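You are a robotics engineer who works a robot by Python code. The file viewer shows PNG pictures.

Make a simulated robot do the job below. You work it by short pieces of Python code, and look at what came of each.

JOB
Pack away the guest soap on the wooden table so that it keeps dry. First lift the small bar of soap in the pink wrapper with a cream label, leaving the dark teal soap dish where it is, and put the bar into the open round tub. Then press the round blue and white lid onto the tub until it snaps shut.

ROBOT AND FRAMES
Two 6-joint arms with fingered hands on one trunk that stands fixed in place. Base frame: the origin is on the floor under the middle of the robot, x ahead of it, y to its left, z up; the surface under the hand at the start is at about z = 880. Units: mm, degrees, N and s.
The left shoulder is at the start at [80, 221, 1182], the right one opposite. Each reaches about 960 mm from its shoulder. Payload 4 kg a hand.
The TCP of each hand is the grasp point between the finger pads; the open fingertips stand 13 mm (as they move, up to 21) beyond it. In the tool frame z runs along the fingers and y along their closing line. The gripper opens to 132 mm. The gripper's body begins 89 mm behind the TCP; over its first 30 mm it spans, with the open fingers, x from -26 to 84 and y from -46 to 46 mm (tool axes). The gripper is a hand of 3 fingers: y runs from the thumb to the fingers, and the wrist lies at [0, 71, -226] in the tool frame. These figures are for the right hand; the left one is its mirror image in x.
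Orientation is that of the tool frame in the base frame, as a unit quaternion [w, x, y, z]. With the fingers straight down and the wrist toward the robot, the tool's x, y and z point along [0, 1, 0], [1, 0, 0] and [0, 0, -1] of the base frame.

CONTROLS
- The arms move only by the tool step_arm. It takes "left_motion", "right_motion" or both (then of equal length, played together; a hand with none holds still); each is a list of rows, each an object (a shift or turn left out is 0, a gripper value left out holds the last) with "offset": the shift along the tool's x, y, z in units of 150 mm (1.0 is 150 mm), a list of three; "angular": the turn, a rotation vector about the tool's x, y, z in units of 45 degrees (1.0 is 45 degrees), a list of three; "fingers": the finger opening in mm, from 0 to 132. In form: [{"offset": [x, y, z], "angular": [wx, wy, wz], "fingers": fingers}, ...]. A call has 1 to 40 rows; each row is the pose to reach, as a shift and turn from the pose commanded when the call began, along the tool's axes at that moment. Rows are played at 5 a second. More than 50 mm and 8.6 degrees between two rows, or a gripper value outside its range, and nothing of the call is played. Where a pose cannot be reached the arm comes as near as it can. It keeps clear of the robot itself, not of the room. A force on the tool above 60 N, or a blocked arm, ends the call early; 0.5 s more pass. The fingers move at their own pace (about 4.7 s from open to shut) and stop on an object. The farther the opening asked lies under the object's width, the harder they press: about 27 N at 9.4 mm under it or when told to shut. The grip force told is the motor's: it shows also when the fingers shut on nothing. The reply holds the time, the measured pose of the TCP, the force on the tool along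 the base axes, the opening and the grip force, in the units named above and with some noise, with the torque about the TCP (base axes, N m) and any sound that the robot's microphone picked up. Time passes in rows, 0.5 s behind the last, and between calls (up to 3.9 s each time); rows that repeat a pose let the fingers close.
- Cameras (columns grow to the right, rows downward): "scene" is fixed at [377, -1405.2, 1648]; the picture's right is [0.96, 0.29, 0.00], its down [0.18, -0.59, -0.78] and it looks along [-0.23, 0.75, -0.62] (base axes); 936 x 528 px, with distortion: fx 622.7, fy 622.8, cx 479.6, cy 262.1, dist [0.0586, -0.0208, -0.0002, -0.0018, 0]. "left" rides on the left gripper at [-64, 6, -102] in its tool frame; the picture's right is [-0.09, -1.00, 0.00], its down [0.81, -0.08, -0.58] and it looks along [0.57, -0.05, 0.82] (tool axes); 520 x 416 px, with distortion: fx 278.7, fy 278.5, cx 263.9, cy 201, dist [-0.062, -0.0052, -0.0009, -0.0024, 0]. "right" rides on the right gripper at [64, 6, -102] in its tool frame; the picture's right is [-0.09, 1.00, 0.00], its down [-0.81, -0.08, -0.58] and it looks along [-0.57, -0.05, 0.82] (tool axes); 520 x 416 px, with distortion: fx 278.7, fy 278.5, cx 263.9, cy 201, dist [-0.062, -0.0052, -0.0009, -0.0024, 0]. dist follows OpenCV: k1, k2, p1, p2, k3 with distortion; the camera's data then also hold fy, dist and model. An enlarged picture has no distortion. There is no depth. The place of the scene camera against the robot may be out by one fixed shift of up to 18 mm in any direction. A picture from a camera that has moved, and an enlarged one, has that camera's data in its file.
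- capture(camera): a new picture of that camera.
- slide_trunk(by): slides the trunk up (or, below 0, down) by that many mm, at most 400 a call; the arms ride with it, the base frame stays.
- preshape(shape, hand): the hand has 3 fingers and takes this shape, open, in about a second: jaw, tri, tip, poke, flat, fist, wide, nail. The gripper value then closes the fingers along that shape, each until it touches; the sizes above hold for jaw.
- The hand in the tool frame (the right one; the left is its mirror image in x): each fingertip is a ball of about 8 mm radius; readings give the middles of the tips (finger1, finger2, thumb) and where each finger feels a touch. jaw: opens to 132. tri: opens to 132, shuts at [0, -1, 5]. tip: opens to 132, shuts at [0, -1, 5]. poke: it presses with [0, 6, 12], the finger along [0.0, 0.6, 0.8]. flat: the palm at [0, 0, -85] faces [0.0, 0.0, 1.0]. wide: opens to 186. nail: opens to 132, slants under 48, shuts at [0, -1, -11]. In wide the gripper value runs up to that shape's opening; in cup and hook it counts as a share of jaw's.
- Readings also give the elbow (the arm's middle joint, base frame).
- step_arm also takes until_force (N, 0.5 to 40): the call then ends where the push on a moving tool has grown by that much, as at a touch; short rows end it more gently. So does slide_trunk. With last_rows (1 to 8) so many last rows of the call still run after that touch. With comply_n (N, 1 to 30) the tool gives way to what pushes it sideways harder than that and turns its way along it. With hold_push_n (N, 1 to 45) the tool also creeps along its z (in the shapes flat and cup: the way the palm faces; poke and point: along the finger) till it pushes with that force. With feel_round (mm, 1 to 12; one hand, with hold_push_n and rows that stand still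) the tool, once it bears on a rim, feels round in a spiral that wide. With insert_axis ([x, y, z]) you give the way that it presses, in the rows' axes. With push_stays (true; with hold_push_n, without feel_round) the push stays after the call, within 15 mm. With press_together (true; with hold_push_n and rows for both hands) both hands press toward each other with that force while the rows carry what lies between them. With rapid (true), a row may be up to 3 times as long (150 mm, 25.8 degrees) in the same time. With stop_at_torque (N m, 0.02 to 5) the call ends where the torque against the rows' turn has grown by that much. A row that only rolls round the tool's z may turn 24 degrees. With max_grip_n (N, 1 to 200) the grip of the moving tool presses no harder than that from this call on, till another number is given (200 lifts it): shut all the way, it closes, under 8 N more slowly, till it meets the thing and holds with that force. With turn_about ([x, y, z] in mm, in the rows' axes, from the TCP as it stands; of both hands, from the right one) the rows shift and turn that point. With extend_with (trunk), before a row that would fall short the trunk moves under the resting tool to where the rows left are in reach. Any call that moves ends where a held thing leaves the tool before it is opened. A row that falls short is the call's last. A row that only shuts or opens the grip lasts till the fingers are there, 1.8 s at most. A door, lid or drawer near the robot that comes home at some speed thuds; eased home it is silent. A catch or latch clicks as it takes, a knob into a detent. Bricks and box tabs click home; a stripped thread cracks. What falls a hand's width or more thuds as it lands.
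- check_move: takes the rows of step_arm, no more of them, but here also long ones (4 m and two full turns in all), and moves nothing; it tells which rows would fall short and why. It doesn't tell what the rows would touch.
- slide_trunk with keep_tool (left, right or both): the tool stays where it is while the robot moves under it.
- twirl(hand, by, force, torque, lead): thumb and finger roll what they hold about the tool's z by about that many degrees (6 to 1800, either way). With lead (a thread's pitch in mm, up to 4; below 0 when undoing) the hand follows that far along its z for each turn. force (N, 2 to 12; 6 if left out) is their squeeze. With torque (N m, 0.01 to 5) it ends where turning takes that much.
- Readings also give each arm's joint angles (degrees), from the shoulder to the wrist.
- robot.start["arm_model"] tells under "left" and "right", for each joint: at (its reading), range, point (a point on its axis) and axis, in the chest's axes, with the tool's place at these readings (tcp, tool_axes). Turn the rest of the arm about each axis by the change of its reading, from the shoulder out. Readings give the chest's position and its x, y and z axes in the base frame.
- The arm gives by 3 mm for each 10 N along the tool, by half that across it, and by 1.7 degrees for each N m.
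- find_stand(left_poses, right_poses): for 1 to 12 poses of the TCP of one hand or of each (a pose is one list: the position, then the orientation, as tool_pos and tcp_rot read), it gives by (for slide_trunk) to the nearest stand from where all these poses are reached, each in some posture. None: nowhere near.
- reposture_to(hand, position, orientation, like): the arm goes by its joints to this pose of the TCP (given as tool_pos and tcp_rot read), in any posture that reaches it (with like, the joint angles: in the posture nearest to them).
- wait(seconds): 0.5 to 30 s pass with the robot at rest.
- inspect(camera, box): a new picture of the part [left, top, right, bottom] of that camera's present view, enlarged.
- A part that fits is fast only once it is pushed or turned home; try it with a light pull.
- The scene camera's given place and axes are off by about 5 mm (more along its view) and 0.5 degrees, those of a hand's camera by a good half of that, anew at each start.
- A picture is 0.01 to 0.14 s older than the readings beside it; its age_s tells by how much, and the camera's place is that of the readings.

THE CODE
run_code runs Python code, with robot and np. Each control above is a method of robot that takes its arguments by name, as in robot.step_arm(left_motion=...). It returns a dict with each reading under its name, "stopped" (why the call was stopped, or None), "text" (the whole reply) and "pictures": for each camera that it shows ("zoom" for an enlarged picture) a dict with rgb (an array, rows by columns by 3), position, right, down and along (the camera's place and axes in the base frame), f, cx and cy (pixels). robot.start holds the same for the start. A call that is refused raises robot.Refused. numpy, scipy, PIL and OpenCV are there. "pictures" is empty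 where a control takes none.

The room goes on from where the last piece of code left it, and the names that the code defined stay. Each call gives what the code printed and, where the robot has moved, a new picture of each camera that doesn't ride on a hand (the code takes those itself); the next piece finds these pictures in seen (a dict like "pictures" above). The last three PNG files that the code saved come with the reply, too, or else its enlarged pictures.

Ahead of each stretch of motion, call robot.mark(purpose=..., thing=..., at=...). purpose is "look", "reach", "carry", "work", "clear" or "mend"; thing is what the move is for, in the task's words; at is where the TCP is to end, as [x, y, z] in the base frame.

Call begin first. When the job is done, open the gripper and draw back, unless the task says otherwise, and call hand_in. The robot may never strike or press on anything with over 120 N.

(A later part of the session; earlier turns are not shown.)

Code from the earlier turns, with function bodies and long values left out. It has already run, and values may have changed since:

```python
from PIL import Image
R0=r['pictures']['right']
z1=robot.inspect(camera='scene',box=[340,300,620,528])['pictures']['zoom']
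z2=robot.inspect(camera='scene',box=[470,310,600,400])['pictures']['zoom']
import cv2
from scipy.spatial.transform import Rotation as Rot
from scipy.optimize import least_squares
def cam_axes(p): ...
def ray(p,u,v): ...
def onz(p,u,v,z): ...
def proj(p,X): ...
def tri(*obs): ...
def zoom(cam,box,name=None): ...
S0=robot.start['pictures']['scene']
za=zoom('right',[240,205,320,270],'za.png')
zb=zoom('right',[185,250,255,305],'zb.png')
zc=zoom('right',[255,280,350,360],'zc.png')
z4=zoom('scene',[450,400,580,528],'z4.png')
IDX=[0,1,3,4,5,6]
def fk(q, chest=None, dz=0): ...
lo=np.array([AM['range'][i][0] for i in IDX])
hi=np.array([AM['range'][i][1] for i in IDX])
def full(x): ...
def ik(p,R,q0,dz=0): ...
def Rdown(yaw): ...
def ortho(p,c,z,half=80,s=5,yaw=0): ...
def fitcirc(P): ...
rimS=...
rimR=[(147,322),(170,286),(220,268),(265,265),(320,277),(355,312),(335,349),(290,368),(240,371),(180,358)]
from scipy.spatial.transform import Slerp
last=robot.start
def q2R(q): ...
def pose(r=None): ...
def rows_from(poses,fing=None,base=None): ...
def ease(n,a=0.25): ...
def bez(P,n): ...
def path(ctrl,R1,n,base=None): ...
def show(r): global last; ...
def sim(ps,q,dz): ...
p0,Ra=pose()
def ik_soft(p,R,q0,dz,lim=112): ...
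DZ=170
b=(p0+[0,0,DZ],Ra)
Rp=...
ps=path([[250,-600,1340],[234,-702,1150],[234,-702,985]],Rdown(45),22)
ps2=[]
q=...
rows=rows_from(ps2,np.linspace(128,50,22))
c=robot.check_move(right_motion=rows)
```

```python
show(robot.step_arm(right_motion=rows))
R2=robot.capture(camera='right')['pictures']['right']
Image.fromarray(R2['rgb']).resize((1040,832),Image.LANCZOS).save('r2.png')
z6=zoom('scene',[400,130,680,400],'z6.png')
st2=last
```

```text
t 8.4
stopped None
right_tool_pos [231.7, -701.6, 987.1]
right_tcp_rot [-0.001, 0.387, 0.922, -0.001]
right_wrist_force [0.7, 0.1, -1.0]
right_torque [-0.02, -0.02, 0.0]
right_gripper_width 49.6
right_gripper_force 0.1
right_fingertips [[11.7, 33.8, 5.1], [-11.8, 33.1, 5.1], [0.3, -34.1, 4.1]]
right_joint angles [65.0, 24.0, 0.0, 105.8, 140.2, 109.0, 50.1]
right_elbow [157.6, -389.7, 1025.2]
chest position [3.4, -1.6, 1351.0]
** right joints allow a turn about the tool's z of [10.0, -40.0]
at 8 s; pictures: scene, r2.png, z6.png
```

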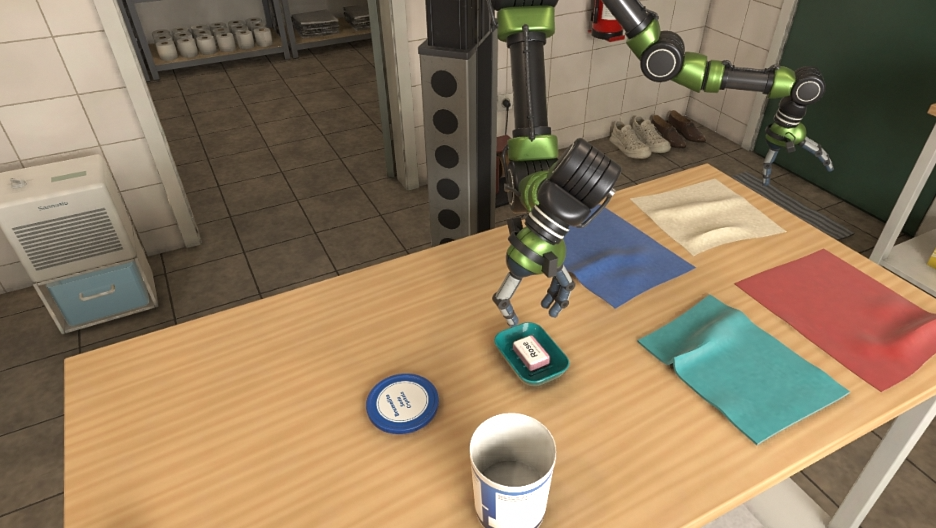

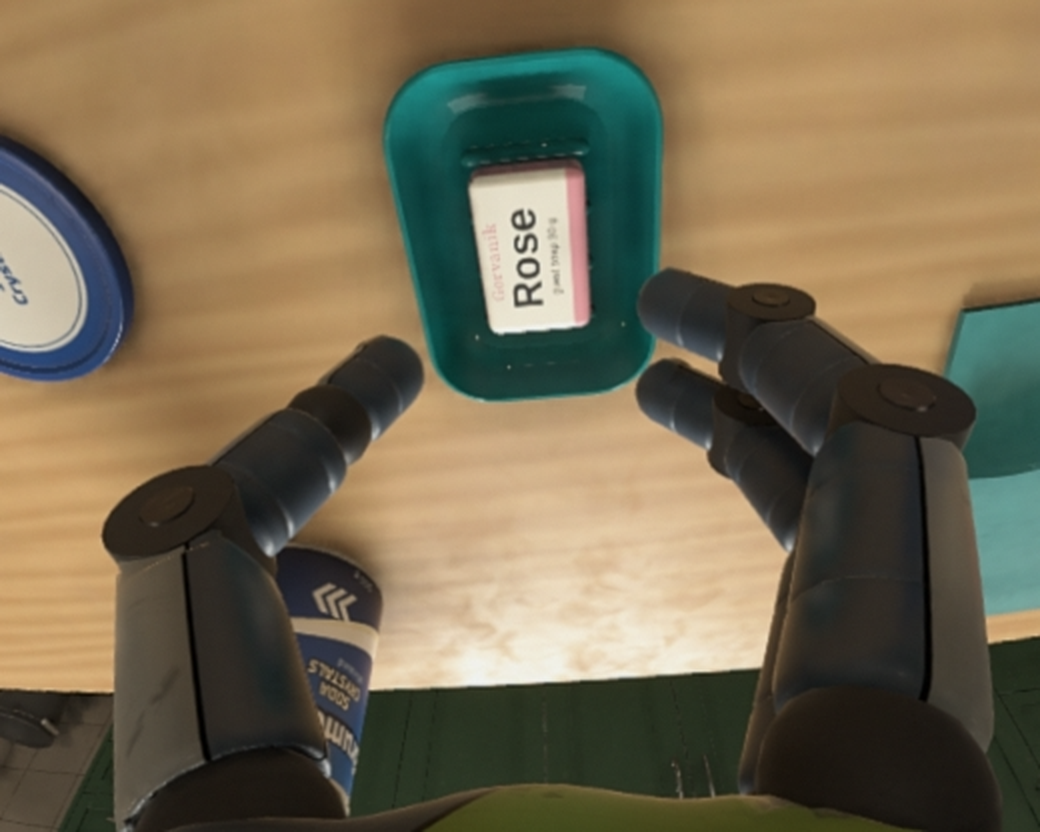

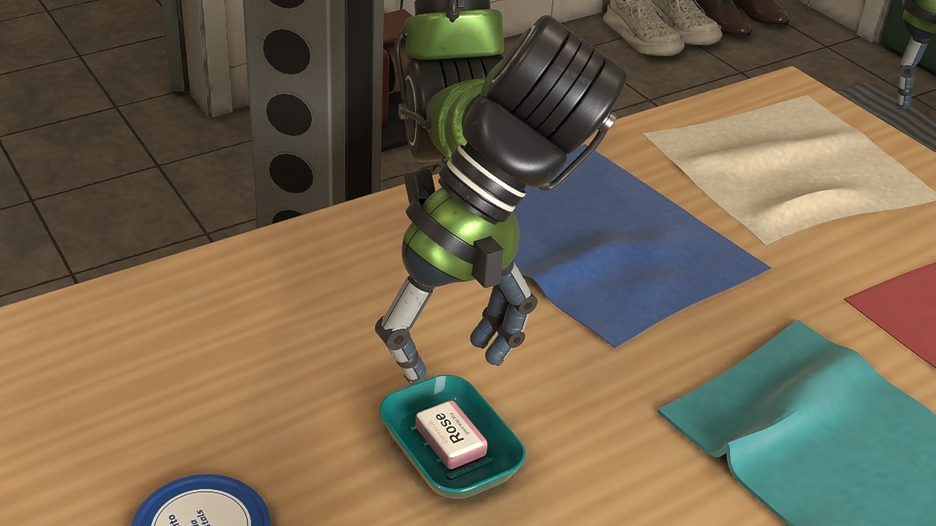

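```python
def toolcam(p,r=None):
    P,R=pose(r);d=dict(p);d['position']=R.T@(p['position']-P)
    for k in('right','down','along'): d[k]=R.T@p[k]
    return d
def onx(p,u,v,x):
    o,d=ray(p,u,v);return o+d*(x-o[0])/d[0]
T2=toolcam(R2);T0=toolcam(R0,robot.start)
print(T2['position'])
for n,(u,v,x) in dict(thK=(167,508,11),thKout=(103,540,11),f1K=(905,395,22),f1Kout=(975,410,22),f1D=(770,299,21),f1Dout=(815,303,21),thBase=(235,840,12),f1Base=(875,790,24)).items(): print(n,onx(T2,u/2-.25,v/2-.25,x))
for n,(u,v,x) in dict(thK=(148,514,11),f1K=(953,407,22),f1D=(905,302,21)).items(): print('open',n,onx(T0,u/2-.25,v/2-.25,x))
print('tips proj',proj(T2,np.array(last['right_fingertips']))*2)
zd=zoom('right',[170,15,350,210],'zd.png')
z7=zoom('scene',[470,230,610,390],'z7.png')
P,R=pose();print(proj(z7,P+np.array(last['right_fingertips'])@R.T))
Image.fromarray(np.hstack([ortho(zd,[234,-702],903,75,5,-45),ortho(za,[234,-702],903,75,5,-45)])).save('o1.png')
```

```text
[  63.2    6.6 -102.4]
thK [ 11.  -50.2 -47.4]
thKout [ 11.  -56.9 -53.1]
f1K [ 22.   49.2 -48.2]
f1Kout [ 22.   55.6 -52.3]
f1D [ 21.   43.5 -17.5]
f1Dout [ 21.   50.  -20.2]
thBase [ 12.  -22.1 -88.3]
f1Base [ 24.   24.2 -90.4]
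open thK [ 11.  -54.7 -47.9]
open f1K [ 22.   52.8 -50.7]
open f1D [ 21.   63.4 -21.3]
tips proj [[678.5 297.3]
 [669.5 390.1]
 [373.  371.4]]
[[459.7 230.8]
 [484.3 260.6]
 [348.9 288. ]]
at 8 s; pictures: zd.png, z7.png, o1.png
```

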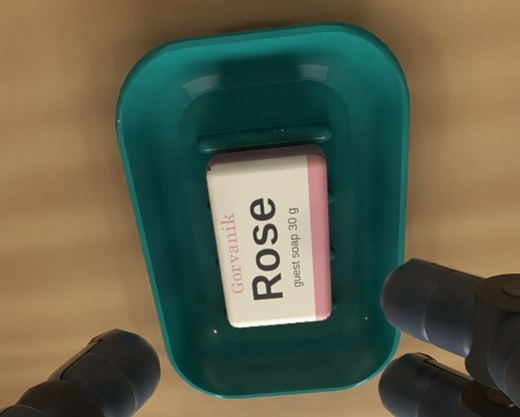

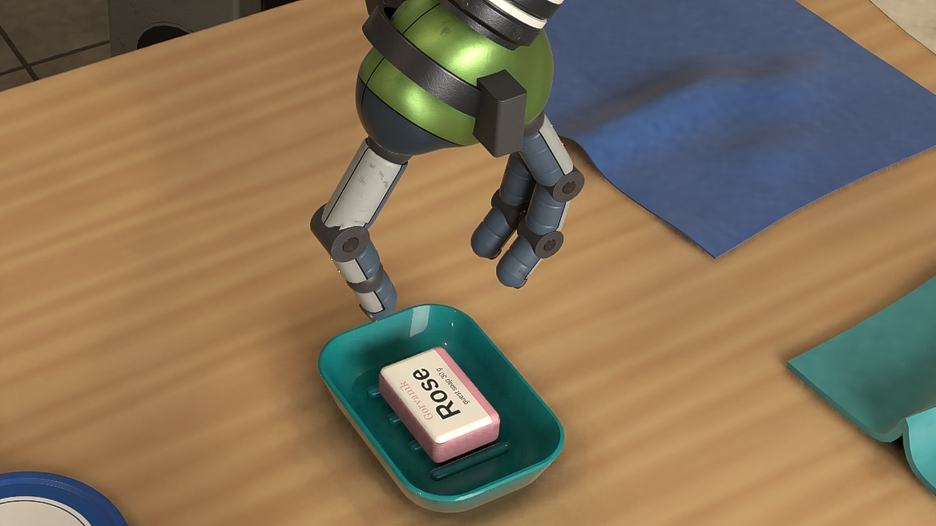

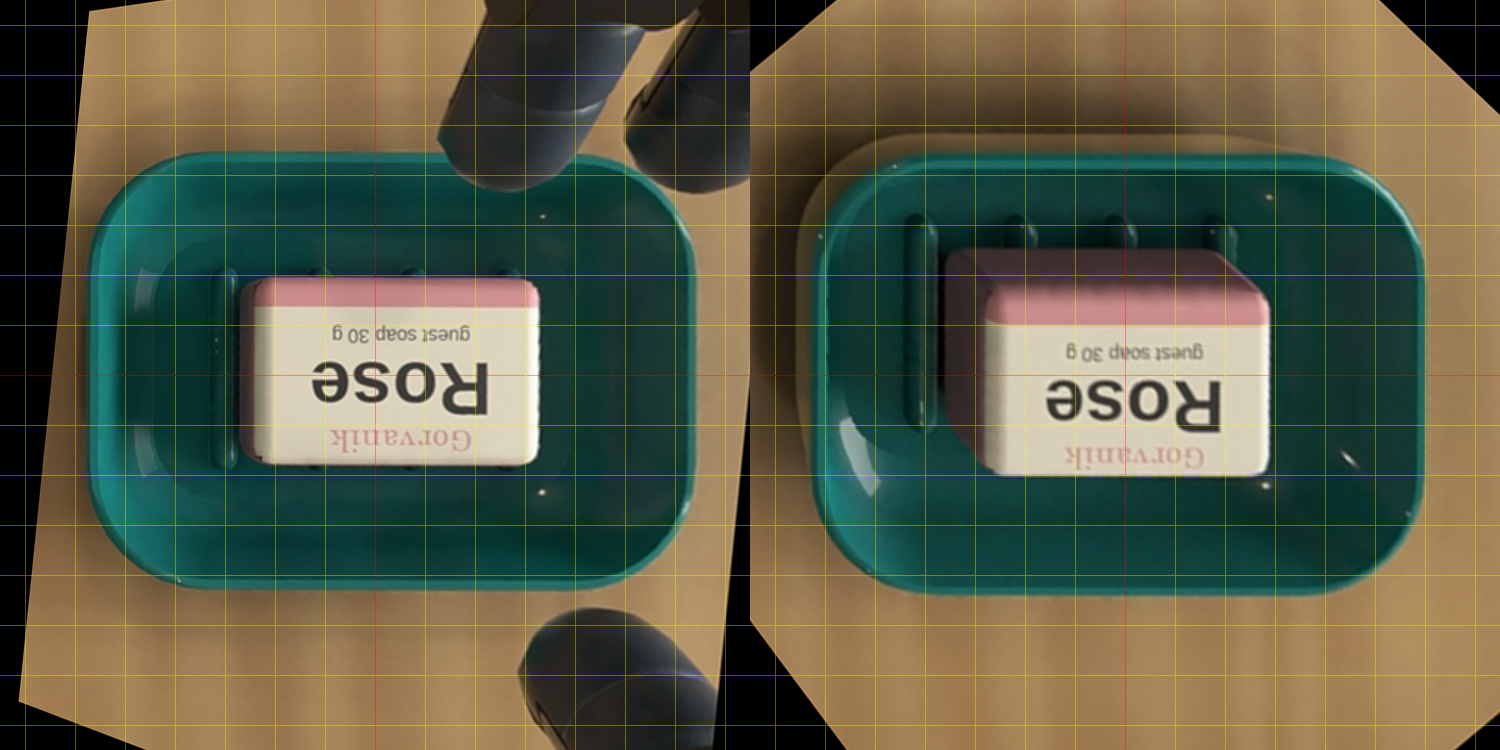

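```python
def mark_balls(p,pts,rad,scale=1):
    im=cv2.resize(p['rgb'],None,fx=scale,fy=scale,interpolation=cv2.INTER_CUBIC)
    for X,r in zip(pts,rad):
        d=X-p['position'];d/=np.linalg.norm(d);a=np.cross(d,[1,0.1,0]);a/=np.linalg.norm(a);b=np.cross(d,a)
        t=np.linspace(0,2*np.pi,40);uv=(proj(p,X+r*(np.outer(np.cos(t),a)+np.outer(np.sin(t),b)))+.5)*scale-.5
        for u,v in uv: cv2.circle(im,(int(round(u)),int(round(v))),1,(255,255,0),-1)
    return im
ze=zoom('right',[150,100,400,260])
tips=np.array([[12,33.2,5],[-12,33.2,5],[0,-34,4.1]])
Image.fromarray(mark_balls(toolcam(ze),tips,[8,8,9],2.5)).save('a.png')
z8=zoom('scene',[485,270,585,335])
Image.fromarray(mark_balls(z8,P+tips@R.T,[8,8,9],1)).save('b.png')
def ortho_raw(p,c,z,half,s,yaw):
    n=int(2*half*s);g=(np.arange(n)-n/2)/s
    A,B=np.meshgrid(g,-g);ca,sa=np.cos(np.radians(yaw)),np.sin(np.radians(yaw))
    X=np.c_[(c[0]+ca*A-sa*B).ravel(),(c[1]+sa*A+ca*B).ravel(),np.full(n*n,z)]
    uv=proj(p,X).reshape(n,n,2).astype('f4');return cv2.remap(p['rgb'],uv[...,0],uv[...,1],cv2.INTER_CUBIC),X.reshape(n,n,3)
def G(im): return cv2.GaussianBlur(cv2.cvtColor(im,cv2.COLOR_RGB2GRAY).astype('f4'),(0,0),2)
A_,XA=ortho_raw(zd,onz(zd,265,262,903),903,35,8,-45)
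for nm,p,uv in(('za',za,(260,238)),('z2',z2,(443,239))):
    B_,XB=ortho_raw(p,onz(p,*uv,903),903,35,8,-45)
    W=np.array([[1,0,90],[0,1,160]],'f4')
    cc,W=cv2.findTransformECC(G(A_)[160:380,90:450],G(B_),W,cv2.MOTION_AFFINE,(3,300,1e-7))
    print(nm,cc,np.round(W,4).tolist())
```

```text
za 0.9964275693316837 [[0.9922999739646912, -0.0013000000035390258, 91.6333999633789], [-0.0017000000225380063, 0.9926000237464905, 164.46429443359375]]
z2 0.9968666811819384 [[0.9952999949455261, -0.002899999963119626, 92.7594985961914], [-0.0019000000320374966, 0.9990000128746033, 159.7263946533203]]
at 8 s; pictures: a.png, b.png
```

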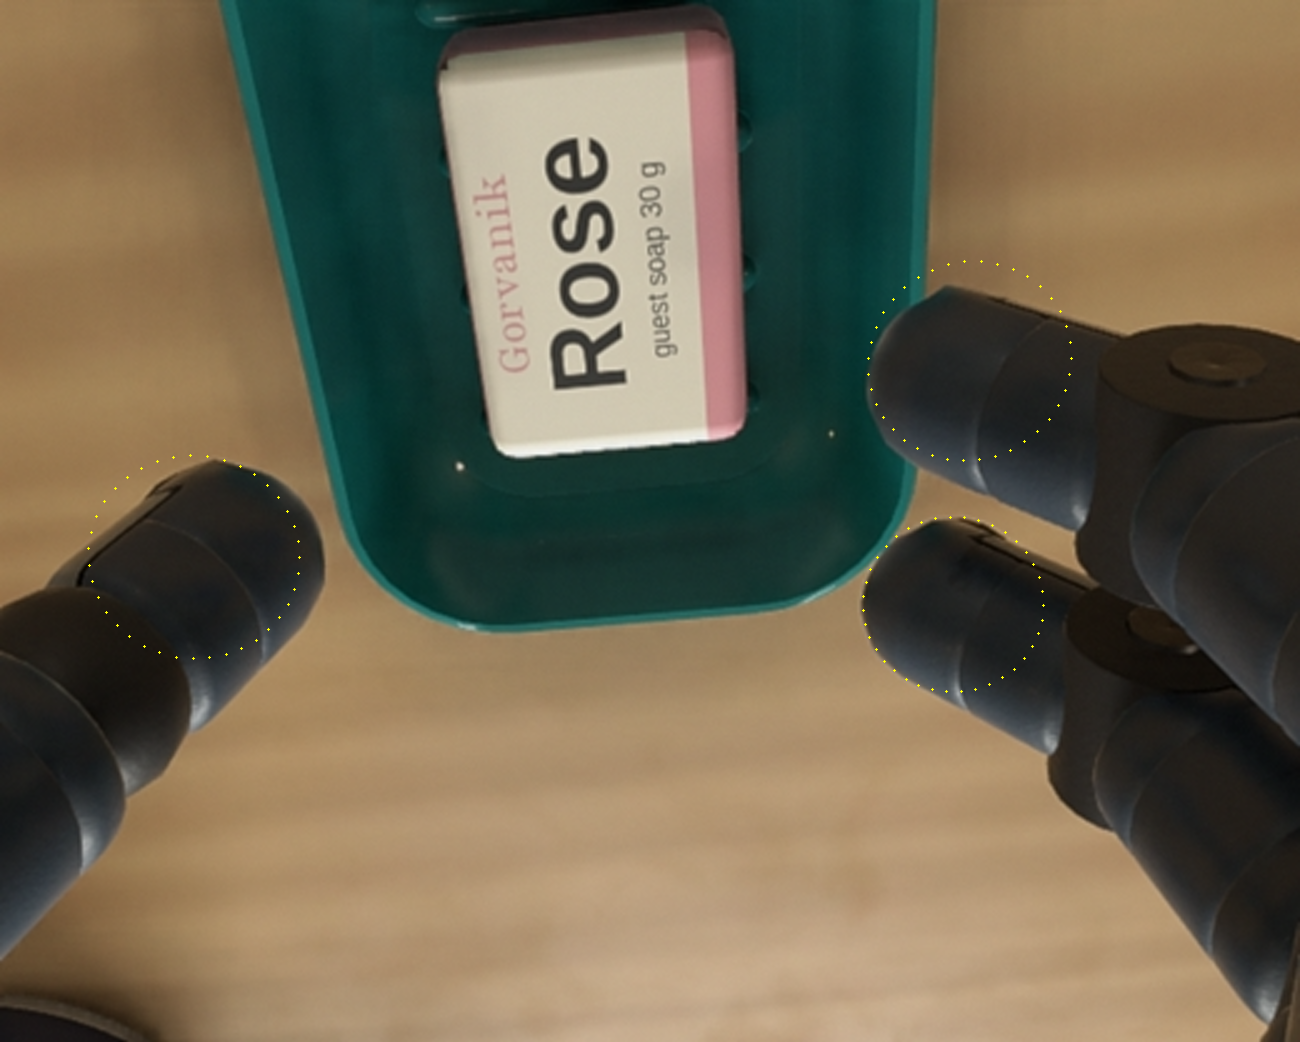

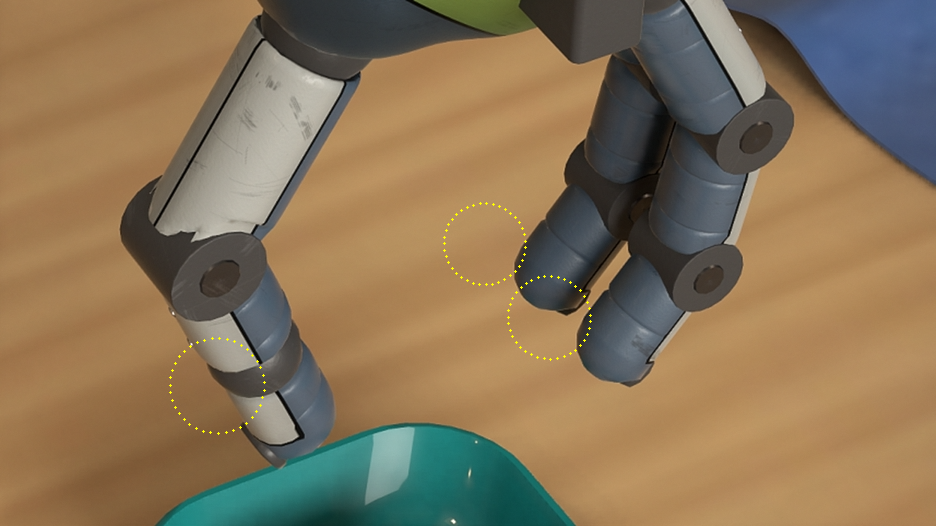

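```python
SH=-13.6*S0['right']-4.7*S0['down']
def sc(p):
    d=dict(p);d['position']=p['position']+SH;return d
print(SH)
print('o',tri((sc(z2),443.5,239.5),(zd,265,262)),tri((sc(z2),443.5,239.5),(za,260,239)))
print('lid', tri((sc(z1),288,234),(zb,254,226)))
for z in (1000,1005,1010):
    print(z,fitcirc([onz(sc(z4),u,v,z) for u,v in rimS]),fitcirc([onz(zc,u,v,z) for u,v in rimR]))
for z in (878,885,895):
    print('floor',z,fitcirc([onz(sc(z4),u,v,z) for u,v in [(330,305),(360,274),(400,256),(450,252),(500,262),(545,286),(578,320)]]))
print('soap corners',[onz(zd,u,v,904) for u,v in [(206,158),(326,151),(331,318),(228,329)]])
# finger model at opening w
def finger_pts(w):
    k=(w-50);out=[]
    for x in(12,-12):
        ch=[([x,23,-90],10),([x,49.5+.2*k,-48],10),([x,43.5+.42*k,-17.5],8.5),([x,8+w/2,5],8)]
        out.append(ch)
    out.append([([0,-23,-90],11),([0,-50.5-.2*k,-47.5],11),([0,-43.5-.42*k,-17.5],9.5),([0,-9-w/2,4],9)])
    Pp=[];rr=[]
    for ch in out:
        for (a,ra),(b,rb) in zip(ch[:-1],ch[1:]):
            for t in np.linspace(0,1,12): Pp.append(np.array(a)*(1-t)+np.array(b)*t);rr.append(ra*(1-t)+rb*t)
    return np.array(Pp),np.array(rr)
def clear(Pw,rr):  # tub axis at 0, rim z=0
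    rho=np.hypot(Pw[:,0],Pw[:,1]);Rin=50.3+np.minimum(Pw[:,2],0)*0.048
    d=np.where(Pw[:,2]<0,Rin-rho,np.hypot(Rin-rho,Pw[:,2]));return d-rr
from scipy.optimize import minimize
Pf,rf=finger_pts(42)
for beta,d in((0,0),(0,7),(12,7)):
  for al in (0,15,25,35,45):
    Rt=Rdown(90)@Rot.from_euler('y',al,degrees=True).as_matrix()
    Rs=Rot.from_euler('y',beta,degrees=True).as_matrix()
    cor=np.array([[sx*25.5-d,sy*15.5,sz*5.5+1] for sx in(1,-1) for sy in(1,-1) for sz in(1,-1)])@Rs.T+[0,0,5]
    Pa=np.r_[Pf,cor]@Rt.T;ra=np.r_[rf,[3]*8]
    best=None
    for x in np.arange(-20,21,1.):
        for y in(-2,-1,0):
            z=30
            while clear(Pa+[x,y,z-1],ra).min()>1.5:z-=1
            if best is None or (z,abs(x))<(best[2],abs(best[0])):best=(x,y,z)
    print(beta,d,al,best,'lowest',round((Pa[-8:,2]).min()-3+best[2],1),'com',round(Pa[-8:,2].mean()+best[2],1))
```

```text
[-13.9  -1.2   3.7]
o (array([ 236.6, -708.4,  908.2]), [0.7, 0.7]) (array([ 234.8, -707. ,  906.3]), [0.8, 0.8])
lid (array([  67.4, -847.1,  885.1]), [0.1, 0.1])
1000 (array([ 267.9, -958.4]), np.float64(52.31069034367506), np.float64(0.28100196323112436)) (array([ 268.1, -966.8]), np.float64(51.48036566786524), np.float64(0.9595979753765906))
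1005 (array([ 268.7, -961.8]), np.float64(51.90933840052968), np.float64(0.27884598549060147)) (array([ 267.7, -957.1]), np.float64(50.75488137153966), np.float64(0.9460748922963546))
1010 (array([ 269.4, -965.3]), np.float64(51.50798645739553), np.float64(0.27669000775006075)) (array([ 267.3, -947.4]), np.float64(50.02939707519294), np.float64(0.9325518092160195))
floor 878 (array([ 265. , -942.6]), np.float64(48.623534384988716), np.float64(0.42466817152907466))
floor 885 (array([ 265.9, -946.8]), np.float64(48.183605366312065), np.float64(0.4208259199460793))
floor 895 (array([ 267.2, -952.8]), np.float64(47.55513533965054), np.float64(0.415336989113076))
soap corners [array([ 203.4, -695.1,  904. ]), array([ 230.5, -670.5,  904. ]), array([ 270. , -710.9,  904. ]), array([ 244. , -737.9,  904. ])]
0 0 0 (np.float64(0.0), 0, -12) lowest -26.5 com -18.0
0 0 15 (np.float64(-4.0), -1, -10) lowest -30.7 com -15.8
0 0 25 (np.float64(-10.0), -1, -9) lowest -33.2 com -14.4
0 0 35 (np.float64(-10.0), -2, -6) lowest -33.0 com -10.9
0 0 45 (np.float64(-14.0), -2, -3) lowest -32.2 com -7.2
0 7 0 (np.float64(0.0), 0, -12) lowest -26.5 com -18.0
0 7 15 (np.float64(-4.0), -1, -10) lowest -32.5 com -17.6
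0 7 25 (np.float64(-10.0), -1, -9) lowest -36.2 com -17.4
0 7 35 (np.float64(-16.0), -1, -7) lowest -38.1 com -15.9
0 7 45 (np.float64(-14.0), -2, -3) lowest -37.1 com -12.2
12 7 0 (np.float64(0.0), 0, -12) lowest -33.1 com -19.4
12 7 15 (np.float64(-4.0), -1, -10) lowest -38.4 com -18.9
12 7 25 (np.float64(-10.0), -1, -9) lowest -41.3 com -18.5
12 7 35 (np.float64(-16.0), -1, -7) lowest -42.3 com -16.9
12 7 45 (np.float64(-14.0), -2, -3) lowest -40.3 com -13.0
at 8 s; pictures: none, as the robot has not moved
```

```python
robot.mark(purpose='reach',thing='bar of soap in the pink wrapper',at=[236.4,-703.1,904])
ps=path([[236.4,-703.1,960],[236.4,-703.1,930],[236.4,-703.1,904]],Rdown(45.3),8)
show(robot.step_arm(right_motion=rows_from(ps,45),max_grip_n=10))
R3=robot.capture(camera='right')['pictures']['right']
Image.fromarray(R3['rgb']).resize((1040,832),Image.LANCZOS).save('r3.png')
z9=zoom('scene',[470,290,600,400],'z9.png')
```

```text
t 10.5
stopped None
right_tool_pos [236.5, -703.9, 906.3]
right_tcp_rot [0.004, 0.379, 0.925, 0.001]
right_wrist_force [-1.7, -0.3, 7.6]
right_torque [0.04, -0.08, -0.02]
right_gripper_width 42.4
right_gripper_force 0.0
right_fingertips [[11.4, 28.9, 5.2], [-11.7, 28.2, 5.2], [0.6, -29.3, 3.8]]
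right_joint angles [65.0, 18.7, 0.0, 98.8, 142.9, 98.8, 57.6]
right_elbow [148.5, -363.4, 1007.3]
chest position [4.0, -0.4, 1351.8]
** right_touch [[11.8, 41.6, 1.2], [-11.5, 42.6, 2.3], [-0.1, -39.5, 1.1]]
** right joints allow a turn about the tool's z of [30.0, -40.0]
at 11 s; pictures: scene, r3.png, z9.png
```

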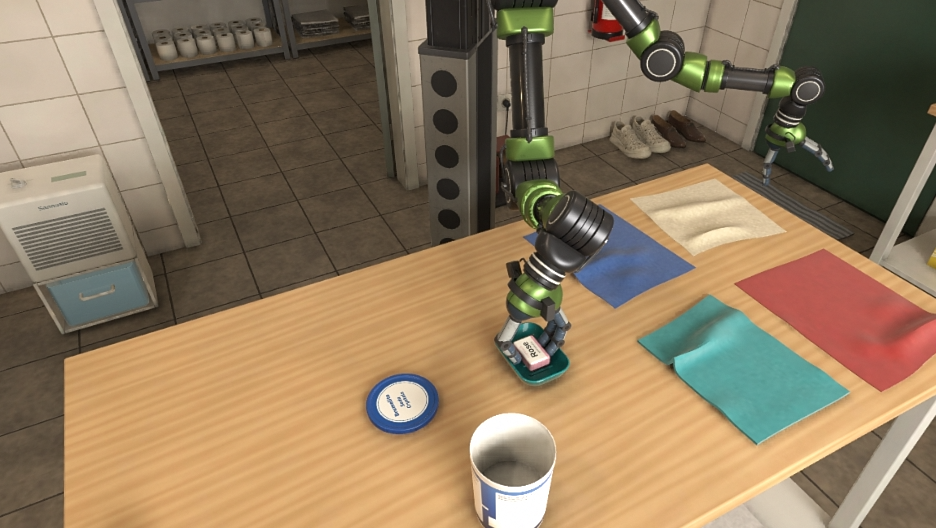

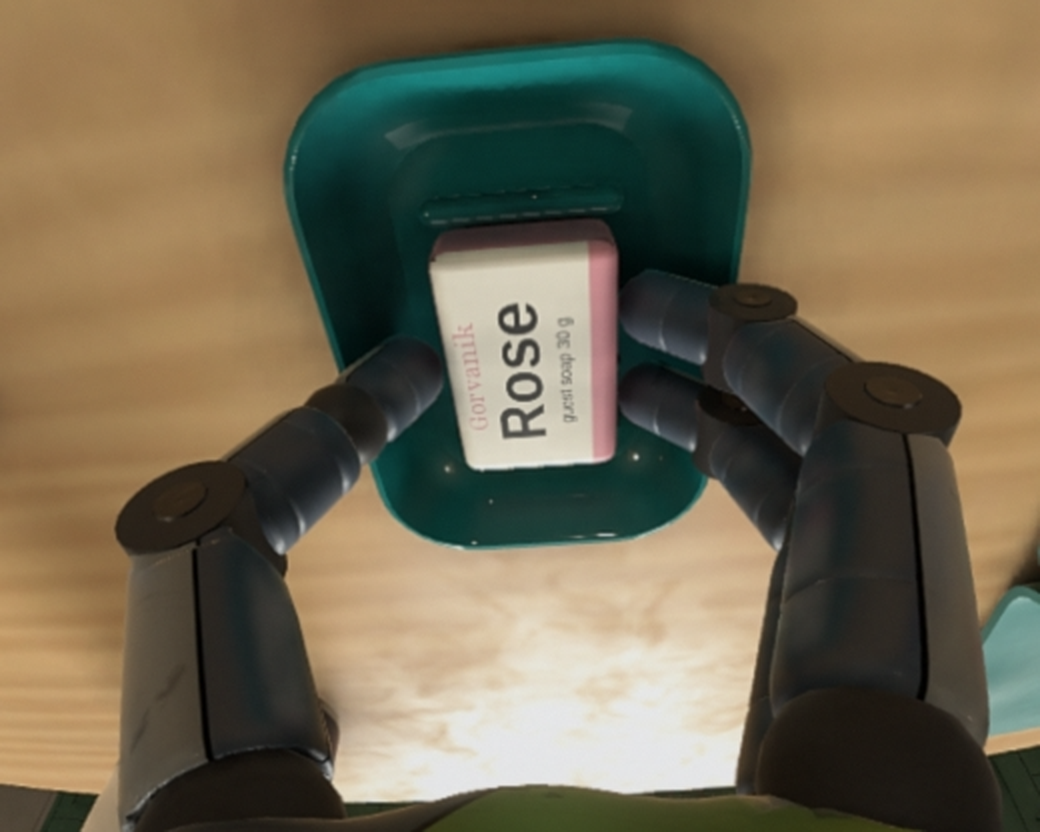

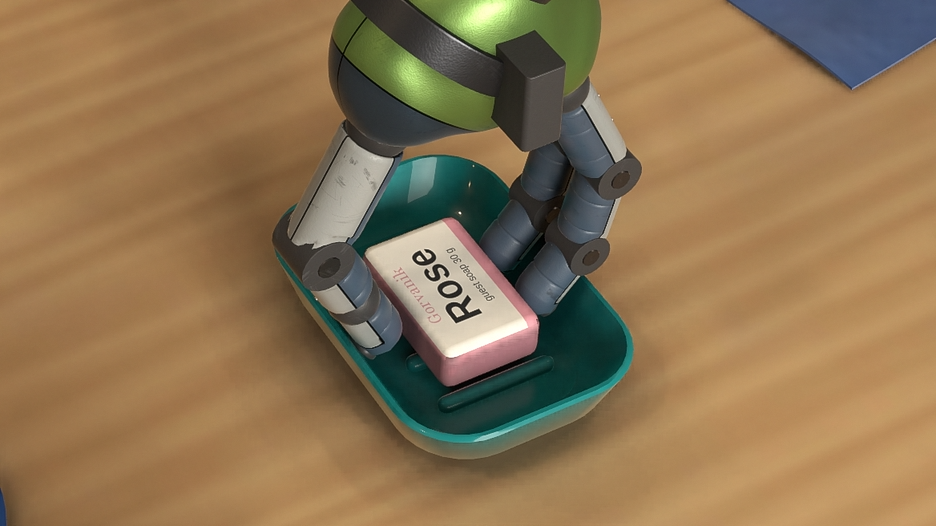

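```python
show(robot.step_arm(right_motion=[dict(fingers=26)],max_grip_n=10))
R4=robot.capture(camera='right')['pictures']['right']
Image.fromarray(R4['rgb']).resize((1040,832),Image.LANCZOS).save('r4.png')
P,R=pose()
ps=path([P+[0,0,100],P+[0,0,170],[262,-900,1060],[268,-960,1048]],Rdown(72),17)
sim(ps,last['right_joint angles'],170)
print(robot.check_move(right_motion=rows_from(ps+[([268,-960,1020],Rdown(72)),([268,-960,990],Rdown(72))]))['text'])
```

```text
t 11.7
stopped None
right_tool_pos [237.0, -702.9, 902.4]
right_tcp_rot [0.002, 0.378, 0.926, 0.003]
right_wrist_force [-0.1, 0.0, 0.9]
right_torque [0.06, -0.03, 0.0]
right_gripper_width 35.6
right_gripper_force 10.2
right_fingertips [[12.2, 24.6, 5.7], [-12.3, 25.5, 5.1], [0.0, -25.1, 2.4]]
right_joint angles [64.9, 18.5, 0.0, 98.7, 142.9, 98.7, 57.7]
right_elbow [144.2, -359.2, 1010.2]
chest position [3.0, -1.6, 1350.8]
** left_mean force [0.13, 0.07, -0.04]
** right_mean force [-0.19, -0.67, 3.72]
** right_touch [[11.7, 20.3, 4.0], [-11.7, 19.5, 4.7], [0.0, -19.1, 3.9]]
** right joints allow a turn about the tool's z of [30.0, -40.0]
[ 237.  -702.9  907.7] [ 64.6  18.8   0.   98.6 142.9  98.9  57.3] 0.0 elb [ 147.2 -363.1 1009.6]
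[ 237.  -703.   919.4] [ 64.7  19.4   0.   99.9 143.   99.9  55.5] 0.0 elb [ 148.5 -366.  1011.1]
[ 237.1 -703.5  937.4] [ 64.7  20.4   0.  101.7 143.2 101.4  52.8] 0.0 elb [ 150.8 -371.4 1013.9]
[ 237.4 -705.9  961.5] [ 64.9  22.1   0.  103.5 143.5 103.3  49.3] 0.0 elb [ 154.6 -380.9 1019.1]
[ 238.2 -712.8  987.5] [ 65.3  24.7   0.  104.3 144.  104.9  45.7] 0.0 elb [ 159.8 -394.9 1027.4]
[ 239.9 -726.3 1010.5] [ 65.9  28.    0.  103.3 144.9 105.6  42.7] 0.0 elb [ 165.6 -412.6 1039.1]
[ 242.4 -746.2 1028.3] [ 66.7  31.7   0.  100.3 146.1 105.   40.5] 0.0 elb [ 170.7 -431.9 1053.2]
[ 245.4 -770.  1040.3] [ 67.5  35.4   0.   96.  147.6 103.3  39. ] 0.0 elb [ 174.7 -450.5 1068.5]
[ 248.6 -795.5 1048. ] [ 68.4  39.    0.   90.7 149.2 100.7  38. ] 0.0 elb [ 177.7 -467.8 1084.5]
[ 251.8 -821.8 1052.6] [ 69.2  42.5   0.   84.8 150.8  97.5  37.4] 0.0 elb [ 179.9 -484.1 1101.4]
[ 255.  -848.4 1054.9] [ 69.9  46.1   0.   78.1 152.3  93.7  36.9] 0.0 elb [ 181.6 -499.7 1119.6]
[ 258.3 -875.  1055.5] [ 70.6  49.9   0.   70.7 153.7  89.4  36.5] 0.0 elb [ 183.1 -514.9 1139.8]
[ 261.5 -901.7 1054.7] [ 71.3  54.1   0.   62.1 155.   84.5  36.3] 0.0 elb [ 184.4 -530.1 1163.2]
[ 264.2 -925.7 1052.9] [ 71.9  58.5   0.   52.9 155.9  79.2  36.3] 0.0 elb [ 185.6 -544.  1188.8]
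[ 266.2 -943.4 1050.7] [ 72.3  62.5   0.   44.5 156.4  74.5  36.6] 0.0 elb [ 186.5 -554.7 1212.7]
[ 267.5 -954.8 1049. ] [ 72.5  65.7   0.   37.7 156.5  70.7  37.1] 0.0 elb [ 187.2 -562.  1232.5]
[ 268. -960. 1048.] [ 72.6  67.5   0.   33.9 156.5  68.7  37.5] 0.0 elb [ 187.6 -565.6 1243.6]
every row is in reach
right fingertips at the last pose, as now bent (base frame): [[265.0, -932.0, 986.0], [288.0, -939.0, 986.0], [261.0, -983.0, 988.0]]
at 12 s; pictures: scene, r4.png
```

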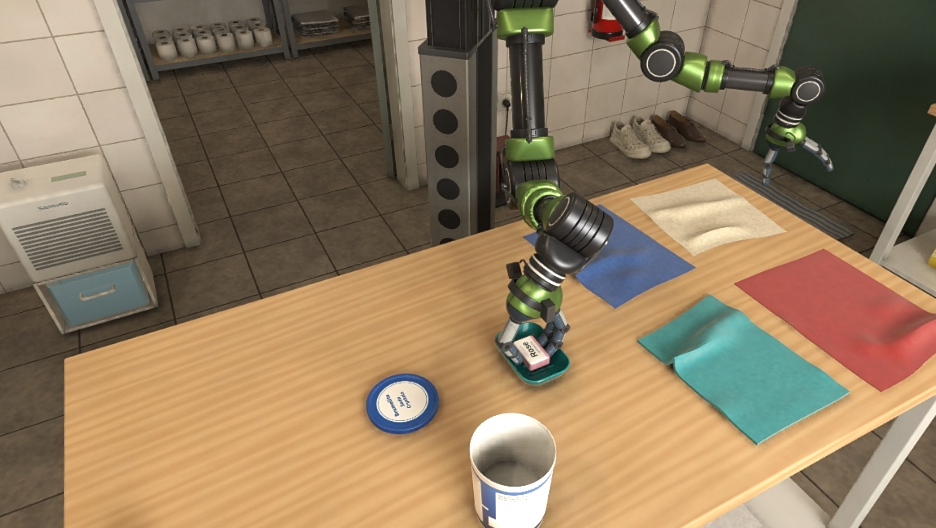

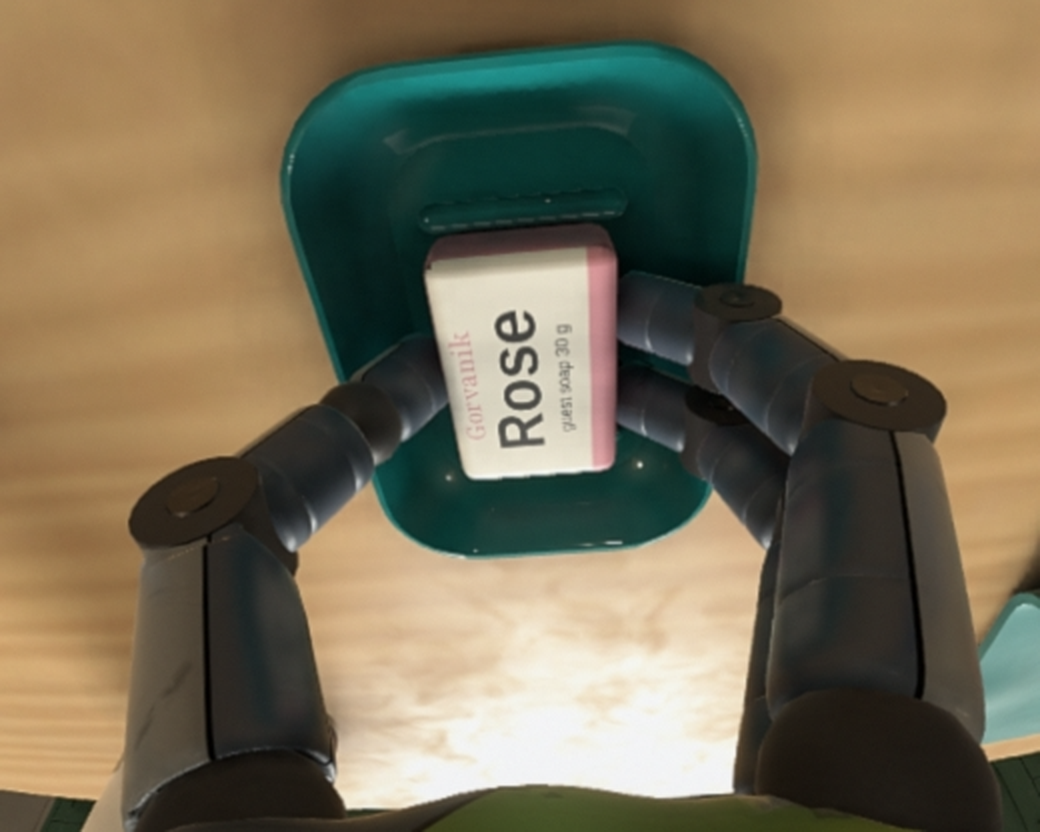

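```python
robot.mark(purpose='carry',thing='bar of soap into the open round tub',at=[268,-960,990])
show(robot.step_arm(right_motion=rows_from(ps)))
R5=robot.capture(camera='right')['pictures']['right'];st5=last
Image.fromarray(R5['rgb']).resize((1040,832),Image.LANCZOS).save('r5.png')
z10=zoom('scene',[440,340,600,528],'z10.png')
```

```text
t 15.6
stopped None
right_tool_pos [268.6, -960.2, 1048.7]
right_tcp_rot [-0.001, 0.157, 0.988, 0.0]
right_wrist_force [-0.3, -0.5, -0.3]
right_torque [0.03, -0.01, 0.04]
right_gripper_width 36.1
right_gripper_force 10.2
right_fingertips [[12.2, 24.6, 5.7], [-12.3, 25.5, 5.1], [0.0, -25.1, 2.4]]
right_joint angles [72.7, 66.1, 0.0, 37.5, 156.7, 70.6, 36.6]
right_elbow [184.3, -562.8, 1234.3]
chest position [2.8, -2.1, 1350.6]
** right_touch [[11.7, 19.1, 4.3], [-11.1, 19.2, 5.1], [0.0, -18.8, 3.6]]
** right joints allow a turn about the tool's z of [10.0, -10.0]
at 16 s; pictures: scene, r5.png, z10.png
```

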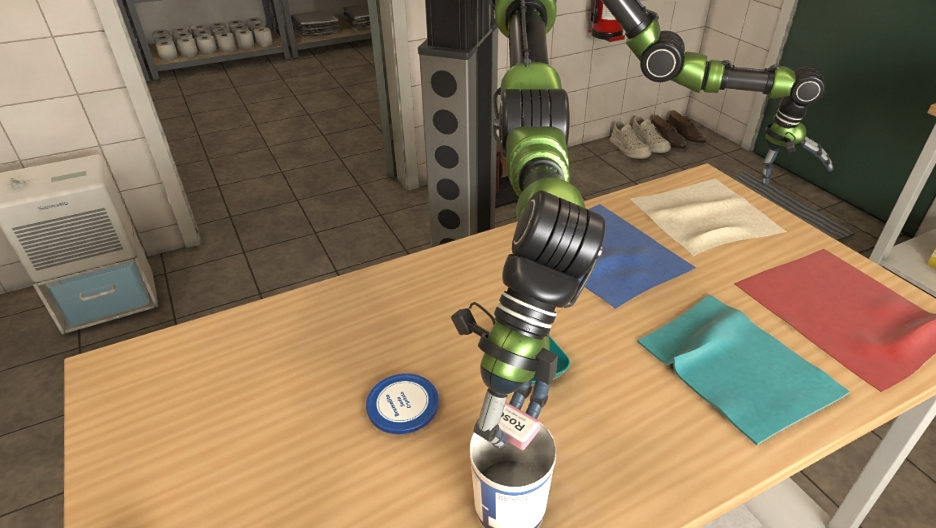

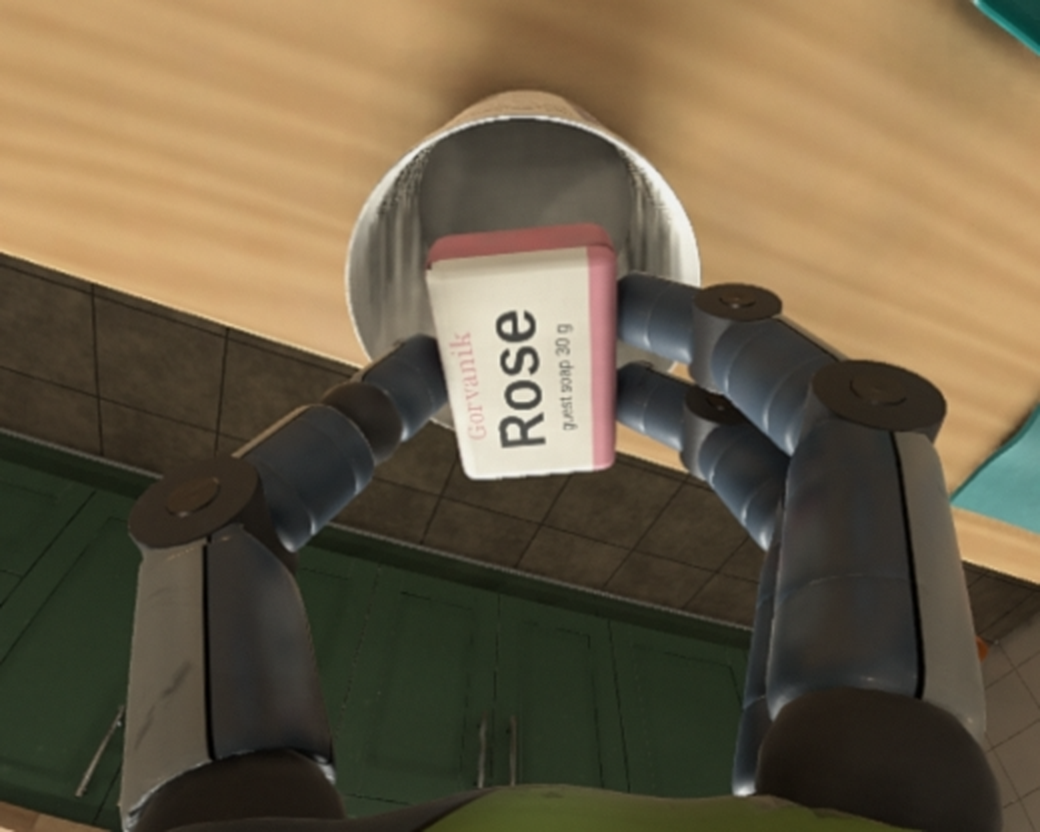

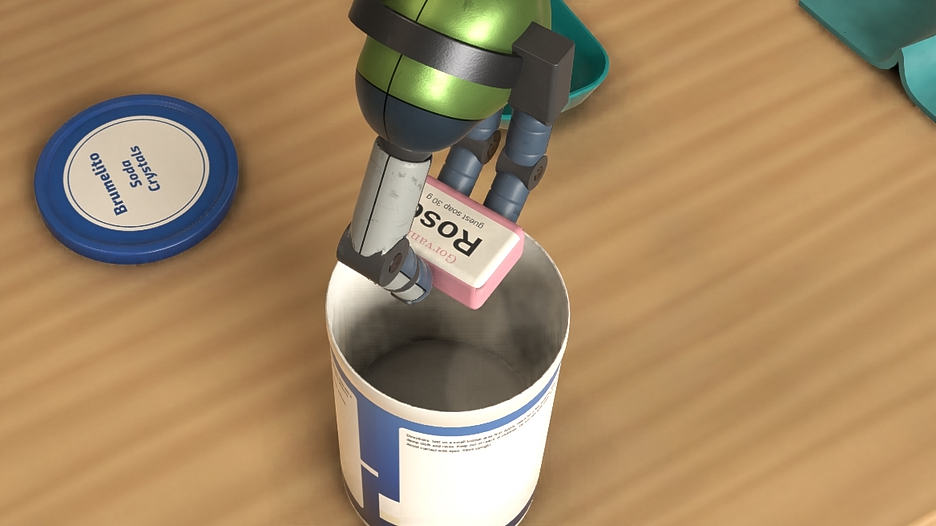

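```python
zf=zoom('right',[160,35,365,225])
Image.fromarray(zf['rgb']).resize((1300,1042),Image.BICUBIC).save('a.png')
rim5=[(371,361),(352,322),(345,280),(353,228),(385,177),(430,140),(480,119),(525,114),(580,122),(630,147),(672,190),(696,240),(700,280),(672,372),(447,427)]
for z in (998,1003,1008):
    print(z,fitcirc([onz(R5,u/2-.25,v/2-.25,z) for u,v in rim5]),fitcirc([onz(sc(z4),u,v,z) for u,v in rimS]))
for z in (885,900,915):
    print('floor',z,fitcirc([onz(R5,u/2-.25,v/2-.25,z) for u,v in [(431,153),(421,195),(427,240),(618,153),(630,195),(626,238)]]))
print('soap R', tri((toolcam(sc(z10)),466,243),(toolcam(R5),521/2,431/2)))
```

```text
998 (array([ 274.7, -963.5]), np.float64(52.82522404128306), np.float64(0.23416207028263375)) (array([ 267.6, -957. ]), np.float64(52.47123112093941), np.float64(0.28186435432730156))
1003 (array([ 272.5, -962.5]), np.float64(51.10341100213107), np.float64(0.2265296690348231)) (array([ 268.4, -960.5]), np.float64(52.06987917780975), np.float64(0.27970837658678993))
1008 (array([ 270.4, -961.5]), np.float64(49.38159796297242), np.float64(0.21889726778701604)) (array([ 269.1, -963.9]), np.float64(51.66852723464309), np.float64(0.2775523988462936))
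floor 885 (array([ 278.7, -965.2]), np.float64(49.82028056861928), np.float64(0.2984703802526262))
floor 900 (array([ 274.7, -963.4]), np.float64(47.01508459065313), np.float64(0.2816646155987798))
floor 915 (array([ 270.8, -961.6]), np.float64(44.209888612683514), np.float64(0.26485885094491984))
soap R (array([-8.9, -2.3, -6.5]), [0.8, 0.8])
at 16 s; pictures: a.png
```

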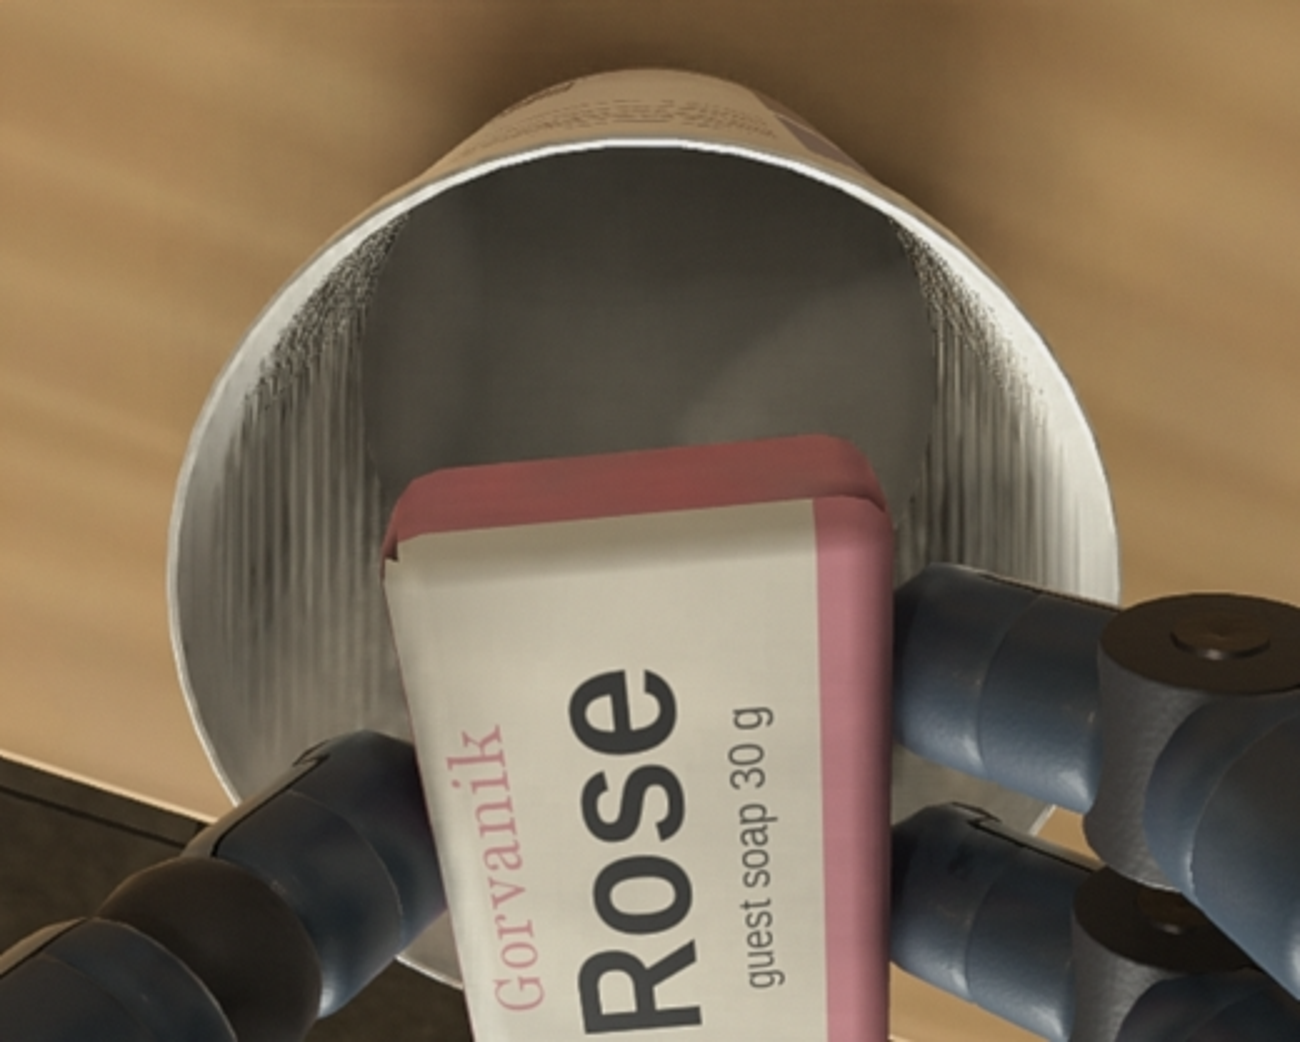

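```python
robot.mark(purpose='carry',thing='bar of soap into the open round tub',at=[270.6,-963,989])
ps=path([[270.6,-963,1030],[270.6,-963,1010],[270.6,-963,989]],Rdown(73),7)
show(robot.step_arm(right_motion=rows_from(ps)))
R6=robot.capture(camera='right')['pictures']['right'];st6=last
Image.fromarray(R6['rgb']).resize((1040,832),Image.LANCZOS).save('r6.png')
z11=zoom('scene',[440,360,600,528],'z11.png')
```

```text
t 17.6
stopped None
right_tool_pos [271.2, -964.2, 993.0]
right_tcp_rot [-0.002, 0.148, 0.989, -0.005]
right_wrist_force [-1.0, 0.2, 5.5]
right_torque [-0.07, -0.02, -0.03]
right_gripper_width 36.1
right_gripper_force 10.1
right_fingertips [[12.2, 24.6, 5.7], [-12.3, 25.5, 5.1], [0.0, -25.1, 2.4]]
right_joint angles [72.7, 67.6, 0.0, 24.8, 154.9, 59.6, 40.8]
right_elbow [187.5, -567.6, 1243.8]
chest position [3.5, -2.0, 1350.8]
** right_touch [[12.0, 18.8, 3.4], [-11.8, 18.5, 4.3], [-0.4, -19.5, 2.8]]
** right joints allow a turn about the tool's z of [0.0, -10.0]
at 18 s; pictures: scene, r6.png, z11.png
```

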